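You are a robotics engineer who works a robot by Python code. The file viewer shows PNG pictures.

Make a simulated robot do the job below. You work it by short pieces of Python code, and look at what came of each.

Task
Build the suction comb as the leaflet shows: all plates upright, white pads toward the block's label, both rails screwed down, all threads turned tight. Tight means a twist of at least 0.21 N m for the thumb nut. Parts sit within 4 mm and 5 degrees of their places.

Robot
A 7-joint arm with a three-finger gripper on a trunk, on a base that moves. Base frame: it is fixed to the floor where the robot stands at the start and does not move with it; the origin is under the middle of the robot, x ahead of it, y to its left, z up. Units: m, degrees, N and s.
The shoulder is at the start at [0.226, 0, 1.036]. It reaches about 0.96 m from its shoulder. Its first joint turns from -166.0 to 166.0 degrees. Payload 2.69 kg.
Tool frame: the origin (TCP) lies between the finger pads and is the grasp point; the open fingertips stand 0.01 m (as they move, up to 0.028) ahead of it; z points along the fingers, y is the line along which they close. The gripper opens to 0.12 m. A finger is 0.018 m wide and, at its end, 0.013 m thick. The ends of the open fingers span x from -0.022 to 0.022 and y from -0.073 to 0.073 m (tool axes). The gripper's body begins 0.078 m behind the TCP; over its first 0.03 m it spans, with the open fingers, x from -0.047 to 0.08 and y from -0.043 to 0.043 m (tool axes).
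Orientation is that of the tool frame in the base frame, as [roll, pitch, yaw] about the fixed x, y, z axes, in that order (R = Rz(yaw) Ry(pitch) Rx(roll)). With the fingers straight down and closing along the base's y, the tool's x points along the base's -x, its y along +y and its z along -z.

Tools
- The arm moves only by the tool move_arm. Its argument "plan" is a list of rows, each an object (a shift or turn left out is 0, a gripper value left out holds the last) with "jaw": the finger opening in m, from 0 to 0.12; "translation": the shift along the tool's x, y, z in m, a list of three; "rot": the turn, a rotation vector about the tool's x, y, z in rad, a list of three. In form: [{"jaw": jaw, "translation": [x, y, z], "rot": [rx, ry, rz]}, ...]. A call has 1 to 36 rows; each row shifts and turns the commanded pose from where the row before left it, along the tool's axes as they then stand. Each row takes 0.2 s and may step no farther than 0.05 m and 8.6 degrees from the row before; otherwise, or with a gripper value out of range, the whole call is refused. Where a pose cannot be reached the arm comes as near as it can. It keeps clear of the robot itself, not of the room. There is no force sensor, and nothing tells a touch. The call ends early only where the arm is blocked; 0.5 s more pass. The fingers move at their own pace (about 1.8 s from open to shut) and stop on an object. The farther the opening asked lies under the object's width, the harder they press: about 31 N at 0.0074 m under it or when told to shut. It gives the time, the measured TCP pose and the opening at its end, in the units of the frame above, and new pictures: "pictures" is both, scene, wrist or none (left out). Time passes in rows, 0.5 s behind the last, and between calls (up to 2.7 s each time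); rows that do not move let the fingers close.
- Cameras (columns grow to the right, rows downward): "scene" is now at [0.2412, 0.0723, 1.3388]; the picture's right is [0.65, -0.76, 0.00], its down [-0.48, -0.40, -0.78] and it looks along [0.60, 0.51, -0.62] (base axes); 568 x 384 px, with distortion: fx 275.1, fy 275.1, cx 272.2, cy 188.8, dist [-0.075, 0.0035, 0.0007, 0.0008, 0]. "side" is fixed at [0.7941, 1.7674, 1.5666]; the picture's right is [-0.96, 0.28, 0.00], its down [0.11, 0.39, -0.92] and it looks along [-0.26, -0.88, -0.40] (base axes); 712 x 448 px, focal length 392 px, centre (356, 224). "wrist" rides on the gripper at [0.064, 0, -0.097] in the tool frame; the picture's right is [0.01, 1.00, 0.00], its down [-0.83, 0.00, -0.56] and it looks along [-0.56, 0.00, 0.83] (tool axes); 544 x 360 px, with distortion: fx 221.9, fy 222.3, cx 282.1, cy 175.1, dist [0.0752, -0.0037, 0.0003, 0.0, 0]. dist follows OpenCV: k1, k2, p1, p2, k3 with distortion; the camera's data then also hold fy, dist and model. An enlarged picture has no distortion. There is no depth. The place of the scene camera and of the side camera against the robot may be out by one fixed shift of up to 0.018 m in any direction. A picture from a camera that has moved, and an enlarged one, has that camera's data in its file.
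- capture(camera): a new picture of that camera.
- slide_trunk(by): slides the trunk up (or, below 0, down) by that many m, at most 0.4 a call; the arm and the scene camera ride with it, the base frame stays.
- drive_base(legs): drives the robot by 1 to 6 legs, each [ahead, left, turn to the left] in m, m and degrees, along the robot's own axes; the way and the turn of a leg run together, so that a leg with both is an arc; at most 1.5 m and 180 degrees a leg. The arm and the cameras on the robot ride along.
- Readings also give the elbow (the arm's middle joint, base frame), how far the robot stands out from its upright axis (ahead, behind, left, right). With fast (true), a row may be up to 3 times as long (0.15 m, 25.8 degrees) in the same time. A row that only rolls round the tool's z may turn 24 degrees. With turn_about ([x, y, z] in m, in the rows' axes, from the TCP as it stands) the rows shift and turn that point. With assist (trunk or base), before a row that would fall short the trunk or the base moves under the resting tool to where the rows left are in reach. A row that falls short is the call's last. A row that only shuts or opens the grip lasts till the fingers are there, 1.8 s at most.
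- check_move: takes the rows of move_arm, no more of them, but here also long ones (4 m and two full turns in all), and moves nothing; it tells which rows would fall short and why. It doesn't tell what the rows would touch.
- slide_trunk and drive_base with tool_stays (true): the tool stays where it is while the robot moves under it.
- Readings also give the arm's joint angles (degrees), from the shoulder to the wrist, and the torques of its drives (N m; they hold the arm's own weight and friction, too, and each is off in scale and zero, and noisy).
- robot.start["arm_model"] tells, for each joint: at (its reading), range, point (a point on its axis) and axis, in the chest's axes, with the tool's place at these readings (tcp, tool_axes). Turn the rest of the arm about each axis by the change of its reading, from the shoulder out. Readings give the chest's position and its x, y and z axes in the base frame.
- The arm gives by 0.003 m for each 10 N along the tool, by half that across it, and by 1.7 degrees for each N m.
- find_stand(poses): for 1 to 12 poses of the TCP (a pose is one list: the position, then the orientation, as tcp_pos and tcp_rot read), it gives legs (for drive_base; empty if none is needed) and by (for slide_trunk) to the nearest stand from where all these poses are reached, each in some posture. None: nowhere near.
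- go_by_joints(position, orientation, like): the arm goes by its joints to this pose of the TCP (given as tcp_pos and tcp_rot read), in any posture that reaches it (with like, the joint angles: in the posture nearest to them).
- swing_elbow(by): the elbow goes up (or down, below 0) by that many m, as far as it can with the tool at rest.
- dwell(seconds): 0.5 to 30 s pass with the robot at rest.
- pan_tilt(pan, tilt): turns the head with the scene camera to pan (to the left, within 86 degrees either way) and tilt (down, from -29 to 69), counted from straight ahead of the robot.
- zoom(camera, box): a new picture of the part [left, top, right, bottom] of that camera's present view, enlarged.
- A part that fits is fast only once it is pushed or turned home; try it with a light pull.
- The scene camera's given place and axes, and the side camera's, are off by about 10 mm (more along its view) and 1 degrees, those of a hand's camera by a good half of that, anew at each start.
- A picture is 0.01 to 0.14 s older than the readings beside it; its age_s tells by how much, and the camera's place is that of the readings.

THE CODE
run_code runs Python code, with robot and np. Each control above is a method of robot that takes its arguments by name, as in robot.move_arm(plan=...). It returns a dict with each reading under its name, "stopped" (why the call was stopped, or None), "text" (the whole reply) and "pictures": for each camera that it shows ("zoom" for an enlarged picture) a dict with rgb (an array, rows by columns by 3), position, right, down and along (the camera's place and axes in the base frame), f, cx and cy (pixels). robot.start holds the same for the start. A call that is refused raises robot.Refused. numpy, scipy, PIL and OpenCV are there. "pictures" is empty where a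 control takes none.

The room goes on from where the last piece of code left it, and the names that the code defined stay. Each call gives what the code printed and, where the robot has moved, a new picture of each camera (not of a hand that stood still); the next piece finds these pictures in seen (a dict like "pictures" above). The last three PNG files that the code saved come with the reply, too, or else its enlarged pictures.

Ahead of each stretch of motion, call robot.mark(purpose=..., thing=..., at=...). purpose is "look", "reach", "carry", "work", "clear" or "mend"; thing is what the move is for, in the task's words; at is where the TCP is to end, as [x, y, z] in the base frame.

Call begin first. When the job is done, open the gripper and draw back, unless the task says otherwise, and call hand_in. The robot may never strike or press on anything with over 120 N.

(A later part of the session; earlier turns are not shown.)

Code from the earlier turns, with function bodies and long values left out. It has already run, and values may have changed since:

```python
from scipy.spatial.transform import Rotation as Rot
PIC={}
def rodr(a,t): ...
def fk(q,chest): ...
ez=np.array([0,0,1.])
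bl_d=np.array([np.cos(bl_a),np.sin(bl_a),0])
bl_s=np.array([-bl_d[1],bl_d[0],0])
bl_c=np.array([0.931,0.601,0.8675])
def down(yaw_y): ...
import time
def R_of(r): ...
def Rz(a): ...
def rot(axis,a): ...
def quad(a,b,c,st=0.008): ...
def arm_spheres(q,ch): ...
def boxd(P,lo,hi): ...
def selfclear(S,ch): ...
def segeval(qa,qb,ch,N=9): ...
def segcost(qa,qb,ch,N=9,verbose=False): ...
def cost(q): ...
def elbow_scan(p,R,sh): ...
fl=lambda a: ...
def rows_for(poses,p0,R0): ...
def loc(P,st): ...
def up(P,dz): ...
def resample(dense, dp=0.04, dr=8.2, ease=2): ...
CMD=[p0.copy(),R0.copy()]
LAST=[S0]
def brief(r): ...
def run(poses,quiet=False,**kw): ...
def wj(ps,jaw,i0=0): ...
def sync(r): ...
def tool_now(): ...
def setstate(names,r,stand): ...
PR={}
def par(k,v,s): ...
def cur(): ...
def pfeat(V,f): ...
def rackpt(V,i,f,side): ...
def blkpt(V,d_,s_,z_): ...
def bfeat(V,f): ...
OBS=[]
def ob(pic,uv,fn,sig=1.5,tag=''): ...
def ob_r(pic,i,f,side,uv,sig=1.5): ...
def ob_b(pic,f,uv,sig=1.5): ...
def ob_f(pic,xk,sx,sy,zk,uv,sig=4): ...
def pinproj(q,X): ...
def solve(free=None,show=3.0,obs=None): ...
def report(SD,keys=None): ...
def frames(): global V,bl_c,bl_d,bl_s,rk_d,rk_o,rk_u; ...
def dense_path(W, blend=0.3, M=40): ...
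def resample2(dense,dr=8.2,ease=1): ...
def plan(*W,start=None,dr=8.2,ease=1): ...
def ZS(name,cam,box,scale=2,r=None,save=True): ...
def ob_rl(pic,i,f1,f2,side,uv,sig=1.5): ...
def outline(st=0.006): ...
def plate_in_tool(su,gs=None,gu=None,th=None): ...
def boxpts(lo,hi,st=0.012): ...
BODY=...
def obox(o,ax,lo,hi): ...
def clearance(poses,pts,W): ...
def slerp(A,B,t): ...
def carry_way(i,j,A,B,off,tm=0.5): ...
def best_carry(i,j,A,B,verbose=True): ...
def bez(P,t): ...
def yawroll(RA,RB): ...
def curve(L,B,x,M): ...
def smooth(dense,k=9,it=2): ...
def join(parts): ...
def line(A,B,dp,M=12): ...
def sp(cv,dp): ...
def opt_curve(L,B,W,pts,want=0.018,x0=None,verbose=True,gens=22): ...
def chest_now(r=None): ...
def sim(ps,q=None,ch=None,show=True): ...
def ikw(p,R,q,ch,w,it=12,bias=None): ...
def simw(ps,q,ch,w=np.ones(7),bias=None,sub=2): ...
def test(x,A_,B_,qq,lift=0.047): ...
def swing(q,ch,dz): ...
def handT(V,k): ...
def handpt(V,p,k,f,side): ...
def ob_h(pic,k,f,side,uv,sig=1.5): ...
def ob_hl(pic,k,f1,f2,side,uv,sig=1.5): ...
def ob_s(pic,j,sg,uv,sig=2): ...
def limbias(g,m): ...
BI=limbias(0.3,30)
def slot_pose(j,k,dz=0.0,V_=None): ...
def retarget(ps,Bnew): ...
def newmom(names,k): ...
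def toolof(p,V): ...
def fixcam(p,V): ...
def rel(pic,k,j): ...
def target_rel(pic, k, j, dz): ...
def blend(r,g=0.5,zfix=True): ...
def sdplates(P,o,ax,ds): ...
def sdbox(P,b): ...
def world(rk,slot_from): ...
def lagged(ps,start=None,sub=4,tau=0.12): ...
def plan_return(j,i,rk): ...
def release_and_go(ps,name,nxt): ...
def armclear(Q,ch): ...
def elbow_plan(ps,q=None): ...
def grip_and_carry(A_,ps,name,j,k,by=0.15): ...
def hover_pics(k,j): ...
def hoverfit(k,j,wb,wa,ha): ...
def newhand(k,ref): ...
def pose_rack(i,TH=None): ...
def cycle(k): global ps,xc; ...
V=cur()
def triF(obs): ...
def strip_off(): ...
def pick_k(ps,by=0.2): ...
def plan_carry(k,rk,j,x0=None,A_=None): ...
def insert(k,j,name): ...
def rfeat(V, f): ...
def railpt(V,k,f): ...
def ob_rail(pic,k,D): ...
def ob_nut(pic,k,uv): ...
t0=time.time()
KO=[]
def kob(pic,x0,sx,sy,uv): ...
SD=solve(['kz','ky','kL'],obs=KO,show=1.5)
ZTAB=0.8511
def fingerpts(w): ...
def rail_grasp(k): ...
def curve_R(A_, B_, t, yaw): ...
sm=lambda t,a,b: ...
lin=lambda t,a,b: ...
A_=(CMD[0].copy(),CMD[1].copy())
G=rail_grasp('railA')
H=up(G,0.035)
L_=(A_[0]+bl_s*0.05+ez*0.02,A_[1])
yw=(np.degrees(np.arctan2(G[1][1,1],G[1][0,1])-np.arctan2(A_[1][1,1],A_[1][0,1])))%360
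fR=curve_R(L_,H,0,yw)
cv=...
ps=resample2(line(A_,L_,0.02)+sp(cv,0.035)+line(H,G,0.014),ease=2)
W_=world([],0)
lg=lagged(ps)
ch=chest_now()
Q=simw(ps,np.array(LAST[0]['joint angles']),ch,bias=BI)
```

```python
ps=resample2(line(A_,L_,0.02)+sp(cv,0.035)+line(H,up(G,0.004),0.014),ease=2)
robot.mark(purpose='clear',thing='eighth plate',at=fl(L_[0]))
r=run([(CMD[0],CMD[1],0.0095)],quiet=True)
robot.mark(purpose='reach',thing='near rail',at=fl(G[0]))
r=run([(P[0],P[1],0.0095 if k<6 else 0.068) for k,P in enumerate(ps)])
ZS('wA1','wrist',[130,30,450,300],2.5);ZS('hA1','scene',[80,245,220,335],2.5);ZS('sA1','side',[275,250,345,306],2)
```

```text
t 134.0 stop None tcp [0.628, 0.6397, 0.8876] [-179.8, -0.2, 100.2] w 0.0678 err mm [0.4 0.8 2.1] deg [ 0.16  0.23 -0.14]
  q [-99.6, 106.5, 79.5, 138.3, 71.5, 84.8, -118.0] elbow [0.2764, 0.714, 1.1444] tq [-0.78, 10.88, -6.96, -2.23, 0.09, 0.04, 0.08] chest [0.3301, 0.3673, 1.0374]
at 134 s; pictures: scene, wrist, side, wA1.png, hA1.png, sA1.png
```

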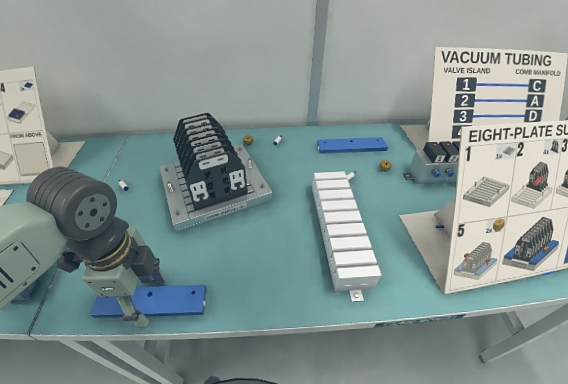

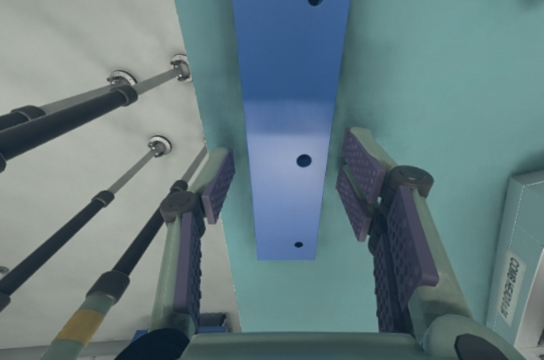

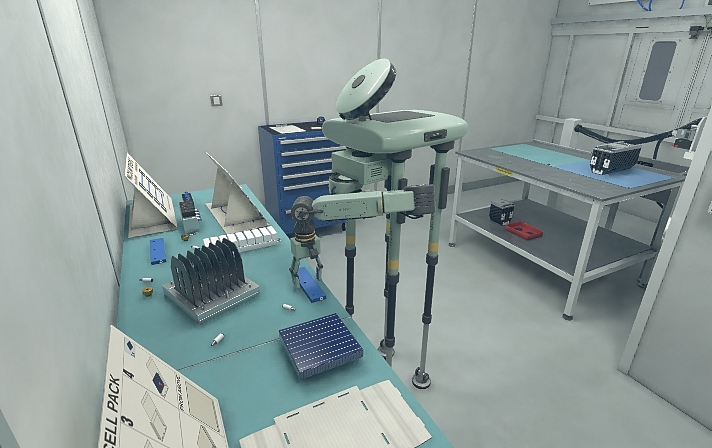

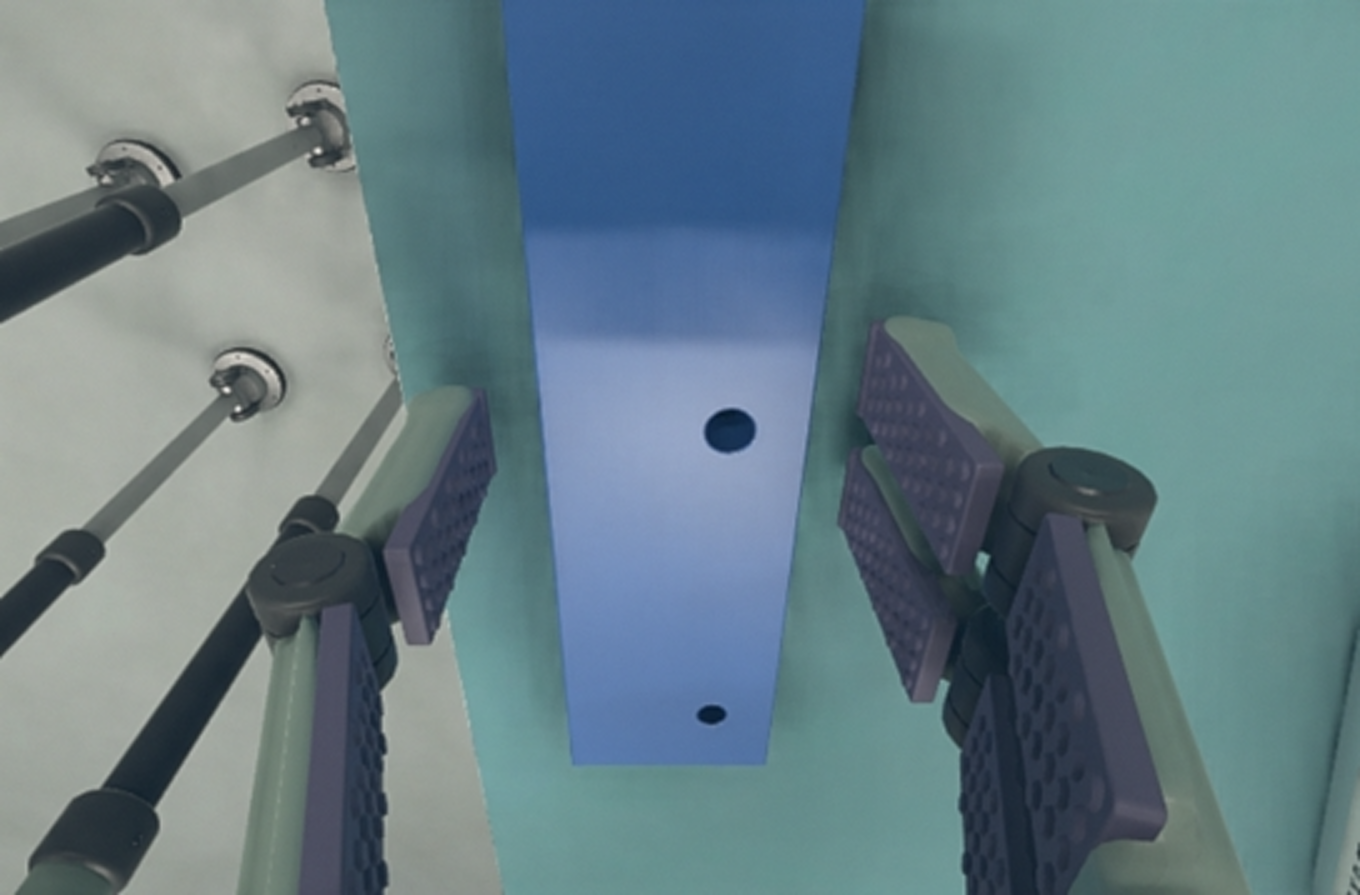

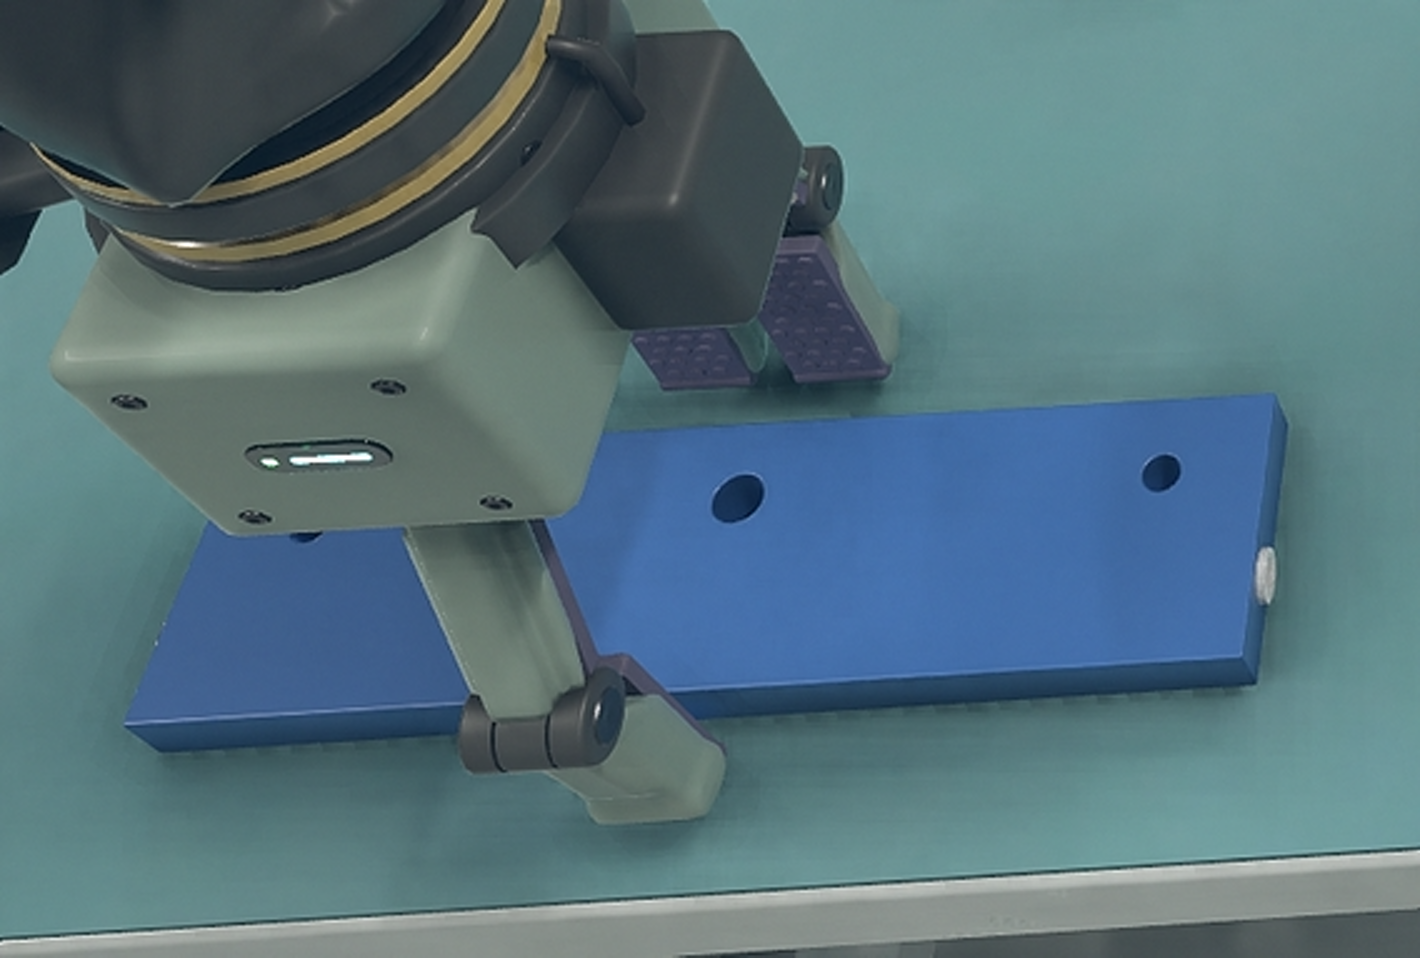

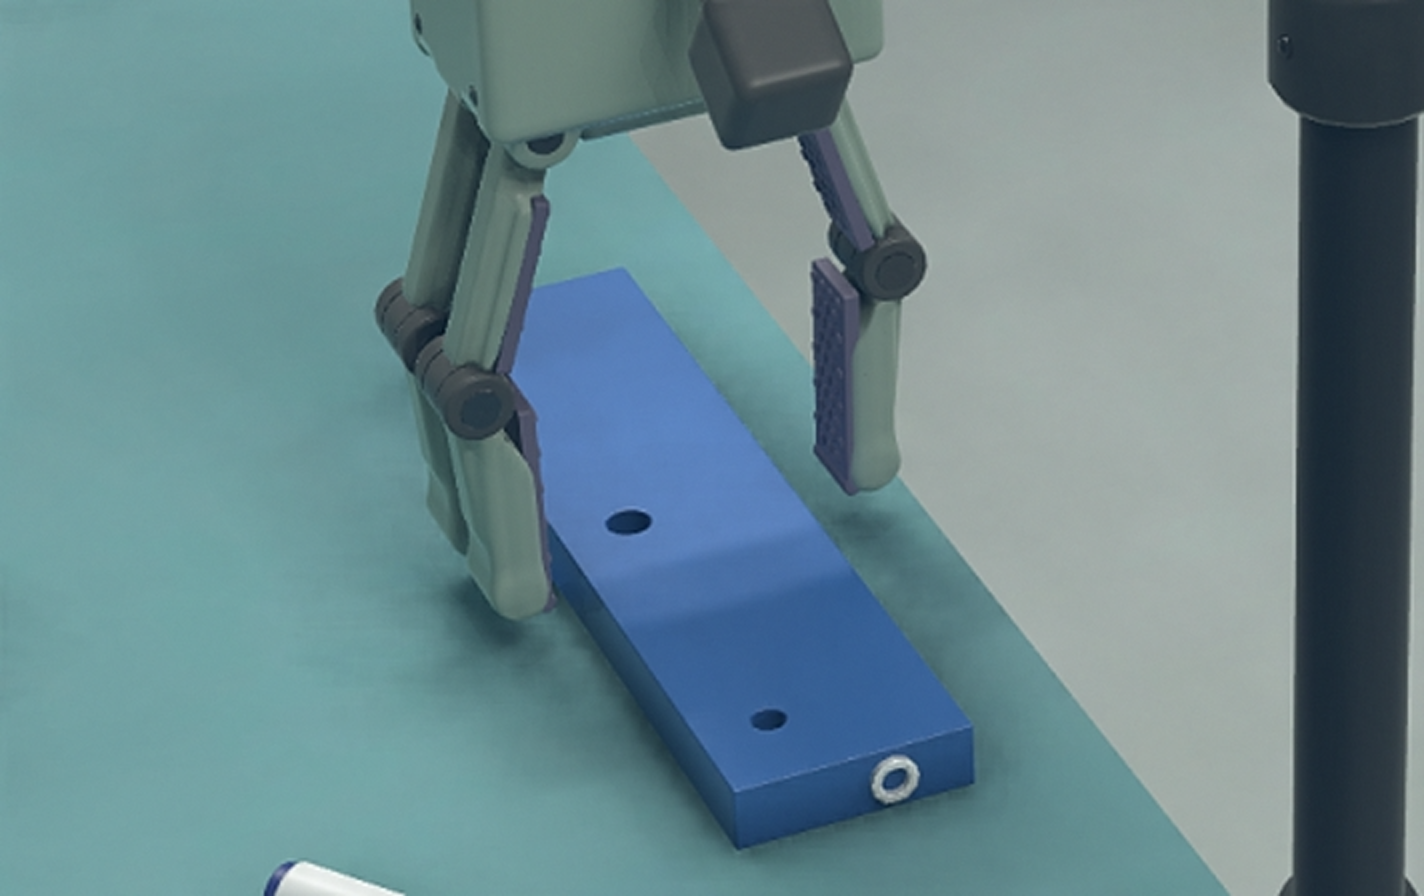

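```python
def fobs(L,pic,dk,D):
    # D: list of (kind,xkey,sx,sy,uv)
    for kind,xk,sx,sy,uv in D:
        def fn(V,p,kind=kind,xk=xk,sx=sx,sy=sy):
            t,R=toolof(p,V)
            if kind=='k': v=[xk+sx*V['kL'],sy*(p['w']/2+V['ky']),V['kz']+V[dk]]
            else: v=[sx*V[xk],sy*(p['w']/2+V['pado']),V['ztip' if kind=='t' else 'zrear']+V[dk]]
            return t+R@np.array(v)
        L.append((pic,np.array(uv,float),fn,2.5,kind+str(xk)+str(sx)))
def robs(L,pic,k,D):
    for f,uv in D.items():
        if isinstance(f,tuple): L.append((pic,np.array(uv,float),lambda V,p,f=f:(railpt(V,k,f[0]),railpt(V,k,f[1])),1.5,k+'edge'))
        else: L.append((pic,np.array(uv,float),lambda V,p,f=f:railpt(V,k,f),1.5,k+f))
def freeze(keys,sig=None):
    for k in keys:
        PR[k][1]=PR[k][0].copy()
        if sig is not None: PR[k][2]=np.ones(len(PR[k][0]))*sig
newmom(['wA1','hA1','sA1'],'A1');par('dz68',-0.002,0.002);LA=[]
fobs(LA,'wA1','dz68',[('t','fx0',1,-1,(487,391)),('t','fx0',-1,-1,(497,470)),('t','fx2',1,1,(871,323)),('t','fx1',1,1,(857,414)),('t','fx1',-1,1,(849,450)),('t','fx2',-1,1,(838,524)),
 ('r','fx0',1,-1,(410,547)),('r','fx0',-1,-1,(430,643)),('r','fx2',1,1,(981,464)),('r','fx1',1,1,(950,573)),('r','fx1',-1,1,(938,619)),('r','fx2',-1,1,(912,701)),('k',0.013,1,1,(1090,472)),('k',0,1,-1,(309,566))])
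robs(LA,'wA1','railA',{'hC':(730,430),'hR':(711,714),'iR':(573,765),'oR':(766,765),('iL','iR'):(504,10),('oL','oR'):(863,10)})
fobs(LA,'hA1','dz68',[('t','fx2',-1,1,(888,376)),('t','fx1',-1,1,(797,380)),('t','fx1',1,1,(752,385)),('t','fx2',1,1,(662,388)),('k',0,-1,-1,(603,714)),('k',-0.013,-1,1,(827,183))])
robs(LA,'hA1','railA',{'hC':(738,498),'hR':(1161,472),'oR':(1275,394),'iR':(1243,657),'iL':(125,726),'iRb':(1256,683),'iLb':(159,752)})
fobs(LA,'sA1','dz68',[('t','fx0',1,-1,(851,493)),('t','fx0',-1,-1,(816,455)),('t','fx2',1,1,(556,607)),('k',0.013,1,1,(479,408)),('k',0,1,-1,(895,266))])
robs(LA,'sA1','railA',{'hC':(628,522),'hL':(768,720),'oL':(735,792),'iL':(973,725),'iR':(624,268),'oLb':(740,850),'iLb':(974,782)})
freeze(['wrist_t'],0.001);freeze(['wrist_r'],0.002);freeze(['railA'],np.array([.001,.001,.001,.003]));freeze(['kz','ky','kL','ztip','zrear','pado'],0.0007)
SD=solve(['mtA1','mhA1','dz68','railA','wrist_t','wrist_r','kz','ky','kL','ztip','zrear','pado'],obs=LA+KO+[o for o in OBS if o[4].startswith('ff')],show=2.5);report(SD)
def inrail(pic,k):
    V=cur();t,R=toolof(PIC[pic],V)
    for f in('hL','hC','hR','iC','oC'):print(f,(R.T@(railpt(V,k,f)-t)*1000).round(1))
inrail('wA1','railA')
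```

```text
rms 1.77
  out wA1 tfx21 [871. 323.] [7.5 0.9]
  out wA1 tfx1-1 [849. 450.] [ 7.2 -2. ]
  out wA1 rfx01 [410. 547.] [17.3  7.4]
  out wA1 rfx0-1 [430. 643.] [15.8  2.8]
  out wA1 k01 [309. 566.] [16.3 -2.9]
  out wA1 railAedge [504.  10.] [4.2 0. ]
  out hA1 tfx11 [752. 385.] [ 3.5 -5.7]
  out sA1 tfx21 [556. 607.] [-6.7  1.5]
  out sA1 k01 [895. 266.] [-1.5  7.7]
  out wa7 k [234. 374.] [-7.5  8.9]
  out w4 k [1177.  449.] [ -6.  -11.5]
  out w4 k [915. 541.] [-7.2 -7.8]
  out ha6 k [301. 302.] [9.2 2. ]
  out ha6 k [272. 271.] [ 9.7 -2.5]
  out h1b k [636. 297.] [ -0.8 -10.1]
  out h1b k [600.  50.] [ 4.  -6.9]
  out w_fing0 ffx0ztip [410. 195.] [-18.8  -3. ]
  out w_fing0 ffx0zrear [386. 452.] [-8.2 -7.8]
  out w_fing0 ffx2zrear [622. 318.] [-10.   -8.6]
  out w_fing0 ffx1zrear [606. 482.] [-10.    1.3]
  out w_fing0 ffx2zrear [588. 681.] [-10.5   2.8]
  out h1b ffx0zrear [622. 120.] [11.2  9.1]
wrist_t [-4.9 -5.6 -5. ] +- [0.4 0.3 0.5]
wrist_r [ 0.2 18.2 10. ] +- [2.1 3.1 1.9]
ztip [26.8] +- [0.4]
zrear [-20.4] +- [0.3]
pado [1.3] +- [0.1]
railA [637.6 641.1 863.2 181.4] +- [0.1 0.4 0.3 1. ]
kz [-23.9] +- [0.3]
ky [13.1] +- [0.1]
kL [10.] +- [0.2]
mtA1 [-0.4 -0.8  1.8  0.9  0.3 -0.7] +- [0.2 0.4 0.4 1.8 1.8 1.7]
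mhA1 [ 0.2  0.  -0.3] +- [0.7 0.5 0.8]
dz68 [0.4] +- [0.3]
hL [80.4 10.  26.4]
hC [ 0.2 10.3 26.1]
hR [-79.9  10.7  25.7]
iC [  0.1 -24.9  26.2]
oC [ 0.3 25.  26. ]
at 134 s; pictures: none, as the robot has not moved
```

```python
for k in ['wrist_t','wrist_r','kz','ky','kL','ztip','zrear','pado']: PR[k][0]=PR[k][1].copy()
LA2=[o for o in LA if not(o[0]=='wA1' and o[4][0] in 'rk' and 'rail' not in o[4])]
SD=solve(['mtA1','mhA1','dz68','railA'],obs=LA2,show=2.5);report(SD);inrail('wA1','railA')
V=cur();t,R=toolof(PIC['wA1'],V);c=R.T@((railpt(V,'railA','iC')+railpt(V,'railA','oC'))/2-t);print(c)
dR=down(np.degrees(V['railA'][3]))@R.T;print(np.degrees(Rot.from_matrix(dR).as_rotvec()))
assert abs(c[0])<0.0015 and 0.024<c[2]<0.028
P=(CMD[0]+CMD[1]@np.array([c[0],c[1],c[2]-0.0185]),dR@CMD[1])
robot.mark(purpose='reach',thing='near rail',at=fl(P[0]))
r=run([(up(P,0.003)[0],P[1],0.064),(P[0],P[1],0.058),(P[0],P[1],0.0)])
ZS('wA2','wrist',[130,30,450,300],2.5);ZS('hA2','scene',[80,245,220,335],2.5);ZS('sA2','side',[275,250,345,306],2)
```

```text
rms 1.98
  out wA1 tfx01 [487. 391.] [7.1 2.8]
  out wA1 tfx0-1 [497. 470.] [ 6.8 -0.4]
  out wA1 tfx21 [871. 323.] [12.7  5. ]
  out wA1 tfx11 [857. 414.] [10.9  0.9]
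  out wA1 tfx1-1 [849. 450.] [12.5  0.3]
  out wA1 tfx2-1 [838. 524.] [10.5 -2.1]
  out wA1 railAhC [730. 430.] [2.6 7. ]
  out wA1 railAiR [573. 765.] [ 4.9 -1.1]
  out wA1 railAedge [504.  10.] [8.2 0. ]
  out hA1 tfx2-1 [888. 376.] [-2.8 -7.3]
  out hA1 tfx1-1 [797. 380.] [-1.6 -6.4]
  out hA1 tfx11 [752. 385.] [ 2.8 -9.2]
  out hA1 tfx21 [662. 388.] [ 2.7 -7.4]
  out sA1 tfx21 [556. 607.] [-9.5  3.7]
  out sA1 k0.0131 [479. 408.] [-1.2  6.2]
  out sA1 k01 [895. 266.] [-2.1 10.6]
railA [637.4 640.9 863.2 180.7] +- [0.1 0.3 0.3 1. ]
mtA1 [ 0.  -0.5  1.7  2.1 -0.7  0.5] +- [0.2 0.3 0.4 2.1 1.9 1.5]
mhA1 [ 0.1  0.3 -0.6] +- [0.7 0.5 0.8]
dz68 [0.4] +- [0.3]
hL [80.   9.5 26.5]
hC [-0.1  9.6 26.1]
hR [-80.3   9.8  25.7]
iC [ -0.2 -25.6  26.2]
oC [-0.1 24.3 26.1]
[-0.0002 -0.0006  0.0261]
[-0.2832 -0.1919  0.122 ]
t 135.6 stop None tcp [0.6268, 0.6386, 0.8803] [-179.9, 0.2, 100.5] w 0.0505 err mm [-0.2  0.   2.4] deg [0.07 0.25 0.04]
  q [-99.6, 105.9, 80.7, 138.4, 72.4, 84.1, -118.1] elbow [0.278, 0.7142, 1.1393] tq [-0.45, 11.0, -6.99, -2.09, 0.04, 0.14, 0.07] chest [0.33, 0.3673, 1.0374]
at 136 s; pictures: scene, wrist, side, wA2.png, hA2.png, sA2.png
```

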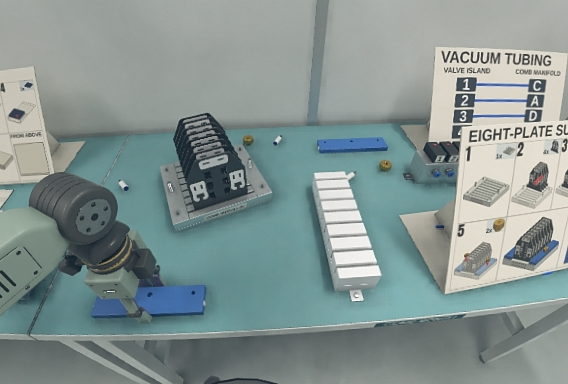

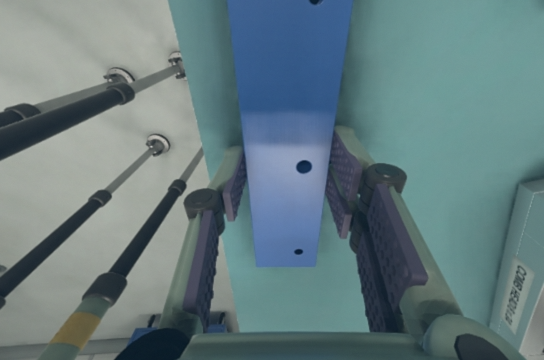

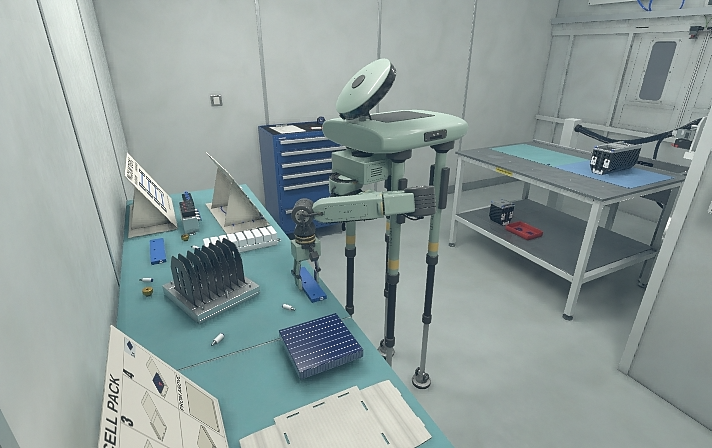

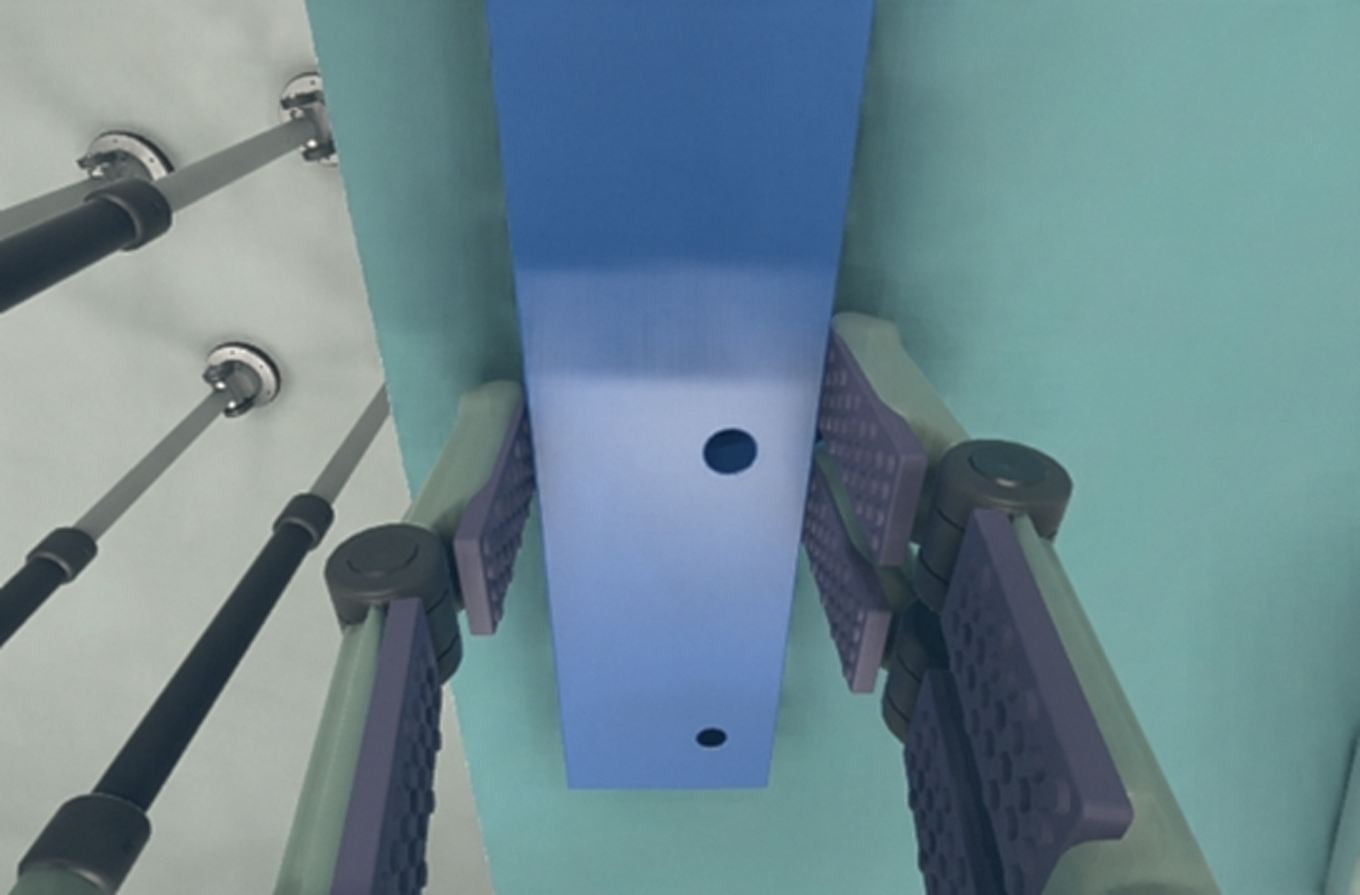

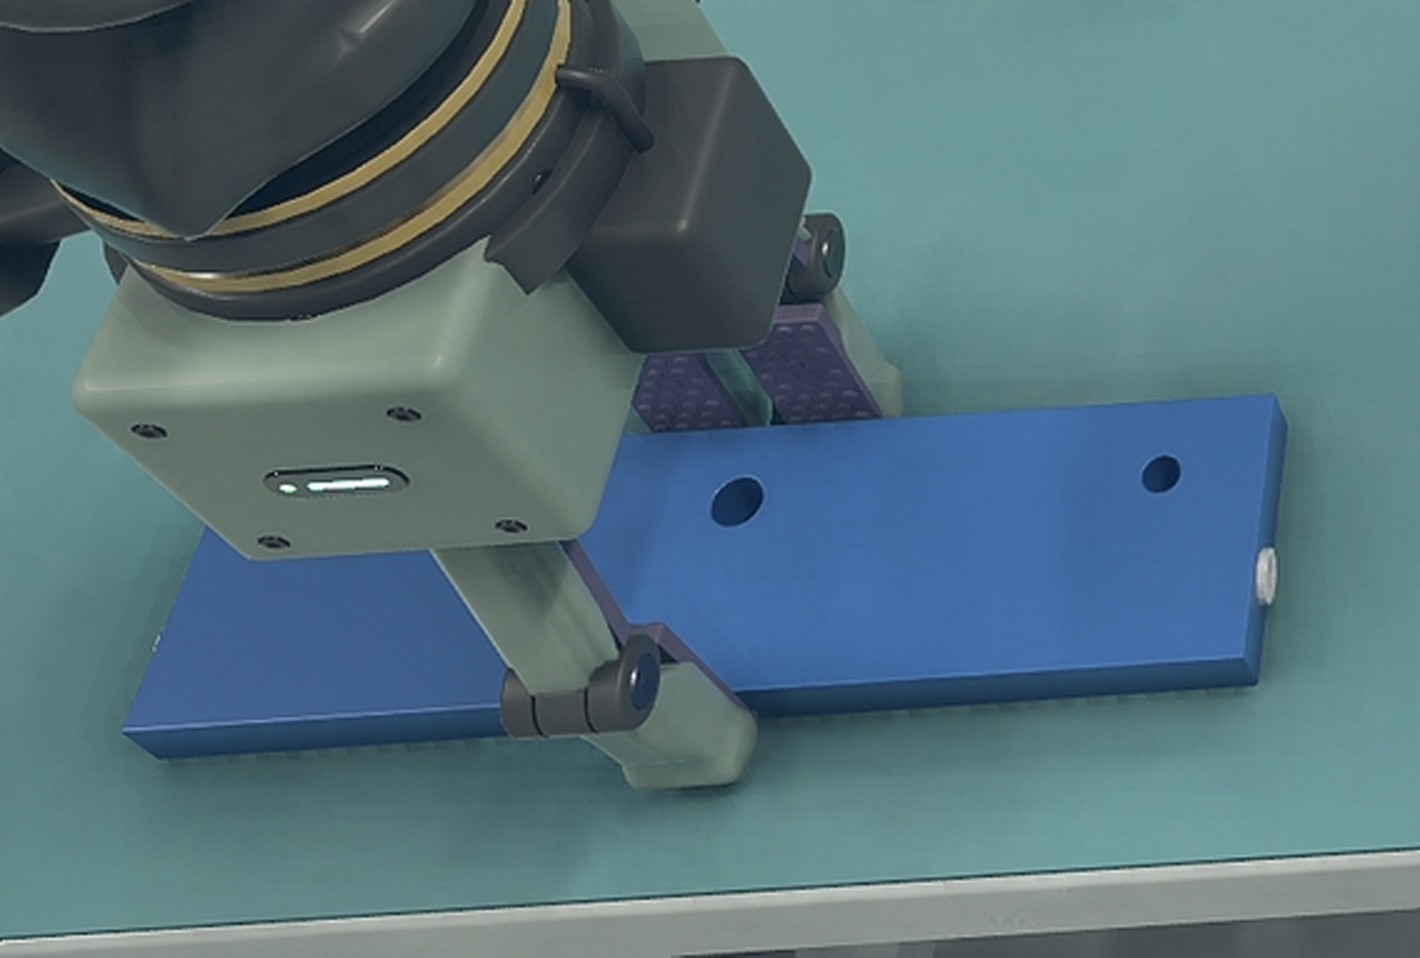

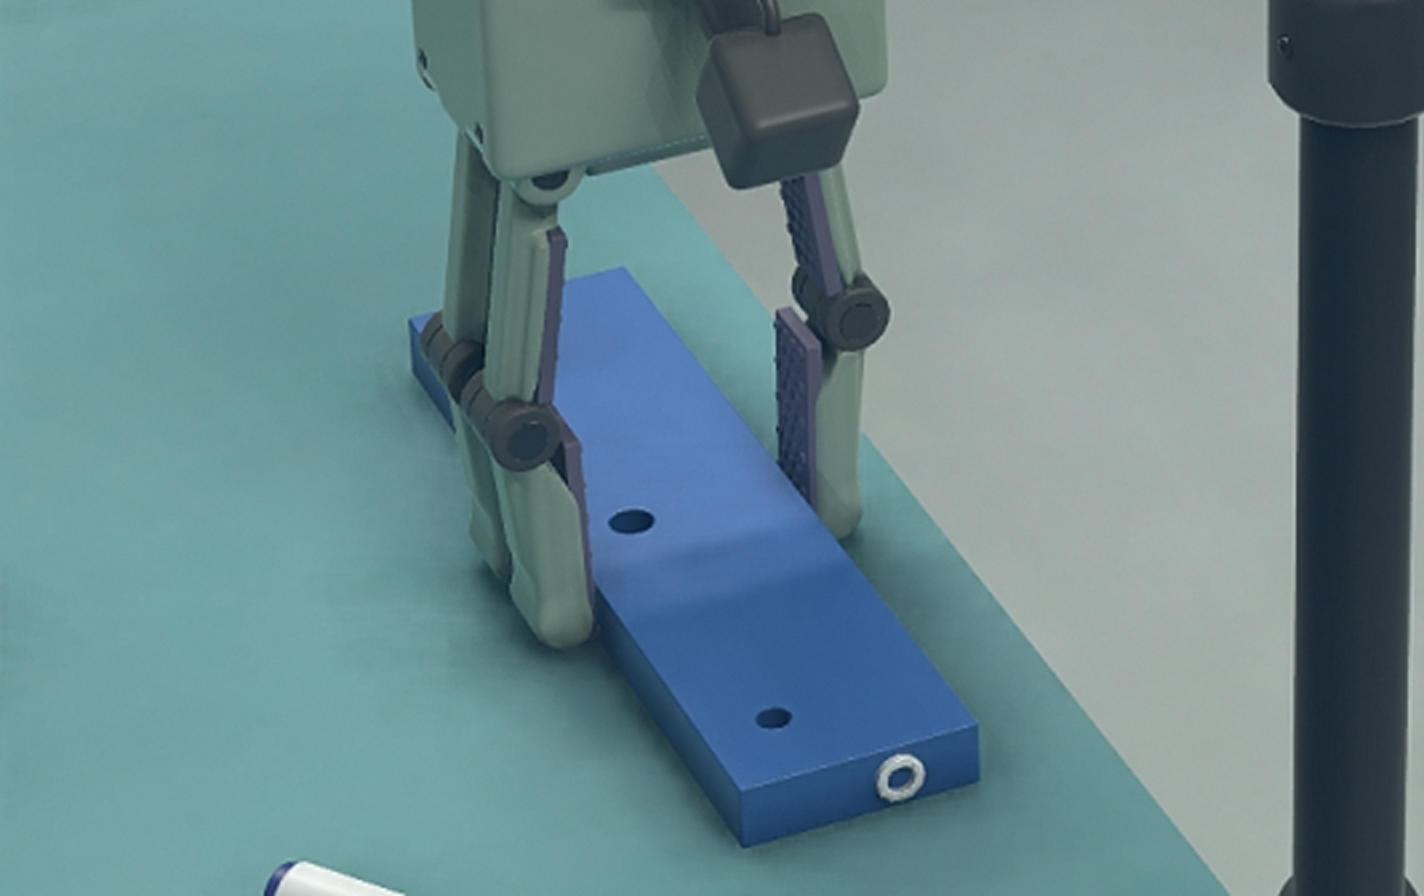

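```python
def newrh(k): par('rh'+k,[0,0.0101,0.0185,0,0,0],np.array([.0007,.0005,.001,.008,.015,.004]))
RM=np.array([[0,1,0],[1,0,0],[0,0,-1.]])  # rail (w,a,z) -> tool
def rhT(V,k): h=V['rh'+k];return h[:3],Rot.from_rotvec(h[3:]).as_matrix()@RM
def rhpt(V,p,k,f): o,M=rhT(V,k);t,R=toolof(p,V);return t+R@(o+M@rfeat(V,f))
def rail_pose(k,sg,dz=0.0,ds=0.0,tilt=2.0,V_=None):
    V_=V_ or cur();o,M=rhT(V_,k);w=bl_s*sg;a=np.cross(ez,w)
    Q=rodr(a,np.radians(tilt));Mw=Q@np.array([w,a,ez]).T
    ow=bl_c+w*(V_['ss']+ds)+ez*dz+Q@ez*RT
    R=Mw@M.T;return ow-R@o,R
RT=0.0125
newrh('A');V=cur()
Bq=rail_pose('A',1,0.034,0.026);print(Bq[0],Bq[1][:,2]@bl_s)
RAILP=boxpts([-.1,-.025,.0185],[.1,.025,.031],.01)
blend(LAST[0],0.8)
def yaw_to(A_,B_,sign=None):
    y=np.degrees(np.arctan2(B_[1][1,1],B_[1][0,1])-np.arctan2(A_[1][1,1],A_[1][0,1]));y=(y+180)%360-180
    if sign is not None and y*sign<0:y+=360*sign
    return y
A_=(CMD[0].copy(),CMD[1].copy());L_=up(A_,0.022);yw=yaw_to(A_,Bq,-1);print(yw);fR=curve_R(L_,Bq,0,yw)
cv=[(bez([L_[0],L_[0]+[0.01,0.02,0.07],Bq[0]+bl_s*0.09-bl_d*0.09+ez*0.02,Bq[0]],t**1.15),fR(t,lin(t,0.0,0.95))) for t in np.linspace(0,1,100)]
ps=resample2(line(A_,L_,0.014)+sp(cv,0.03),dr=8.4,ease=2);W_=world([],0);lg=lagged(ps)
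print(len(ps),clearance(lg[14:],RAILP,W_),clearance(lg[14:],np.vstack([fingerpts(0.05),BODY]),W_))
ch=chest_now();Q=simw(ps,np.array(LAST[0]['joint angles']),ch,bias=BI);print(armclear(Q,ch))
for P,q in list(zip(ps,Q))[::4]+[(ps[-1],Q[-1])]:print(P[0].round(3),q.round(),fk(q,ch)[2][3].round(2))
print(robot.check_move(plan=rows_for(ps[:36],*CMD))['text'])
for dz in (0.034,0.02,0.01,0.0):
    print(dz,clearance([rail_pose('A',1,dz)],BODY,W_),clearance([rail_pose('A',1,dz)],fingerpts(0.05),W_))
```

```text
[0.8719 0.7028 0.9474] -0.034899496702500976
-249.27676425320362
34 {'stud1': (0.007, 129), 'table': (0.0213, 0), 'pin1-1': (0.025, 129), 'pin11': (0.025, 129)} {'bplates': (0.0095, 127), 'stud1': (0.0115, 122), 'table': (0.025, 0), 'block': (0.0387, 129)}
(np.float64(0.195), 'cells', 33)
[0.627 0.639 0.884] [ -99.  103.   79.  138.   73.   87. -119.] [0.27 0.72 1.13]
[0.629 0.642 0.912] [-98. 100.  73. 136.  71.  94. -99.] [0.28 0.73 1.11]
[0.639 0.652 0.93 ] [-96. 101.  71. 133.  69.  97. -65.] [0.29 0.73 1.12]
[0.658 0.665 0.945] [-93. 102.  71. 128.  69.  98. -30.] [0.31 0.74 1.12]
[0.684 0.68  0.954] [-89. 102.  72. 123.  70.  98.   4.] [0.33 0.74 1.13]
[0.719 0.694 0.959] [-83. 103.  73. 117.  72.  98.  39.] [0.36 0.75 1.13]
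[0.761 0.705 0.96 ] [-77. 103.  75. 109.  73.  98.  74.] [0.4  0.75 1.13]
[0.808 0.71  0.956] [-70. 103.  78. 101.  74.  98. 109.] [0.45 0.75 1.12]
[0.862 0.705 0.949] [-61. 103.  81.  92.  75.  97. 138.] [0.5  0.75 1.12]
[0.872 0.703 0.947] [-59. 103.  82.  90.  75.  97. 138.] [0.51 0.74 1.12]
every row is in reach
0.034 {'bplates': (0.023, 0), 'stud1': (0.1149, 0), 'pin1-1': (0.141, 0), 'pin11': (0.141, 0)} {'bplates': (0.0003, 0), 'stud1': (0.0141, 0), 'block': (0.0369, 0), 'pin1-1': (0.0624, 0)}
0.02 {'bplates': (0.0148, 0), 'stud1': (0.1009, 0), 'pin1-1': (0.1279, 0), 'pin11': (0.1279, 0)} {'bplates': (0.0003, 0), 'stud1': (0.0109, 0), 'block': (0.0229, 0), 'table': (0.0534, 0)}
0.01 {'bplates': (0.0096, 0), 'stud1': (0.0909, 0), 'block': (0.1185, 0), 'pin1-1': (0.1186, 0)} {'bplates': (0.0003, 0), 'stud1': (0.0109, 0), 'block': (0.0129, 0), 'table': (0.0434, 0)}
0.0 {'bplates': (0.0043, 0), 'stud1': (0.0809, 0), 'block': (0.1085, 0), 'pin1-1': (0.1095, 0)} {'bplates': (0.0003, 0), 'block': (0.0029, 0), 'stud1': (0.0109, 0), 'table': (0.0334, 0)}
at 136 s; pictures: scene, wrist, side
```

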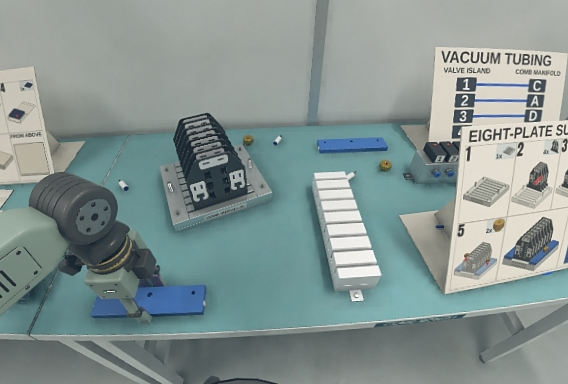

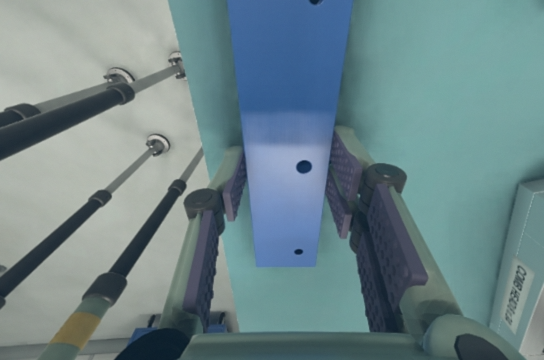

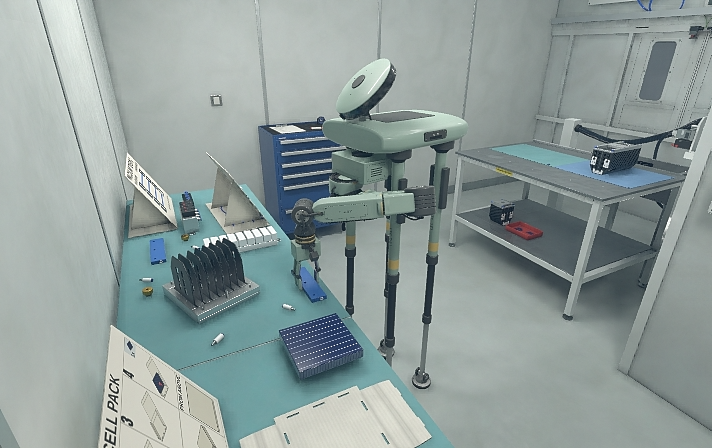

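```python
robot.mark(purpose='carry',thing='near rail',at=fl(rail_pose('A',1)[0]))
r=run(ps)
ZS('wA3','wrist',[90,0,450,330],2.5);ZS('hA3','scene',[125,135,245,235],2.5);ZS('sA3','side',[180,255,275,325],2)
```

```text
t 143.0 stop None tcp [0.8712, 0.7042, 0.9465] [-178.1, 0.3, -148.7] w 0.0505 err mm [-0.7  1.4 -0.9] deg [ 0.24 -0.2   0.08]
  q [-59.4, 101.7, 80.2, 90.5, 76.8, 97.9, 137.2] elbow [0.516, 0.7473, 1.113] tq [-0.05, 18.92, -10.83, -1.32, -0.02, 0.0, 0.09] chest [0.33, 0.367, 1.0375]
at 143 s; pictures: scene, wrist, side, wA3.png, hA3.png, sA3.png
```

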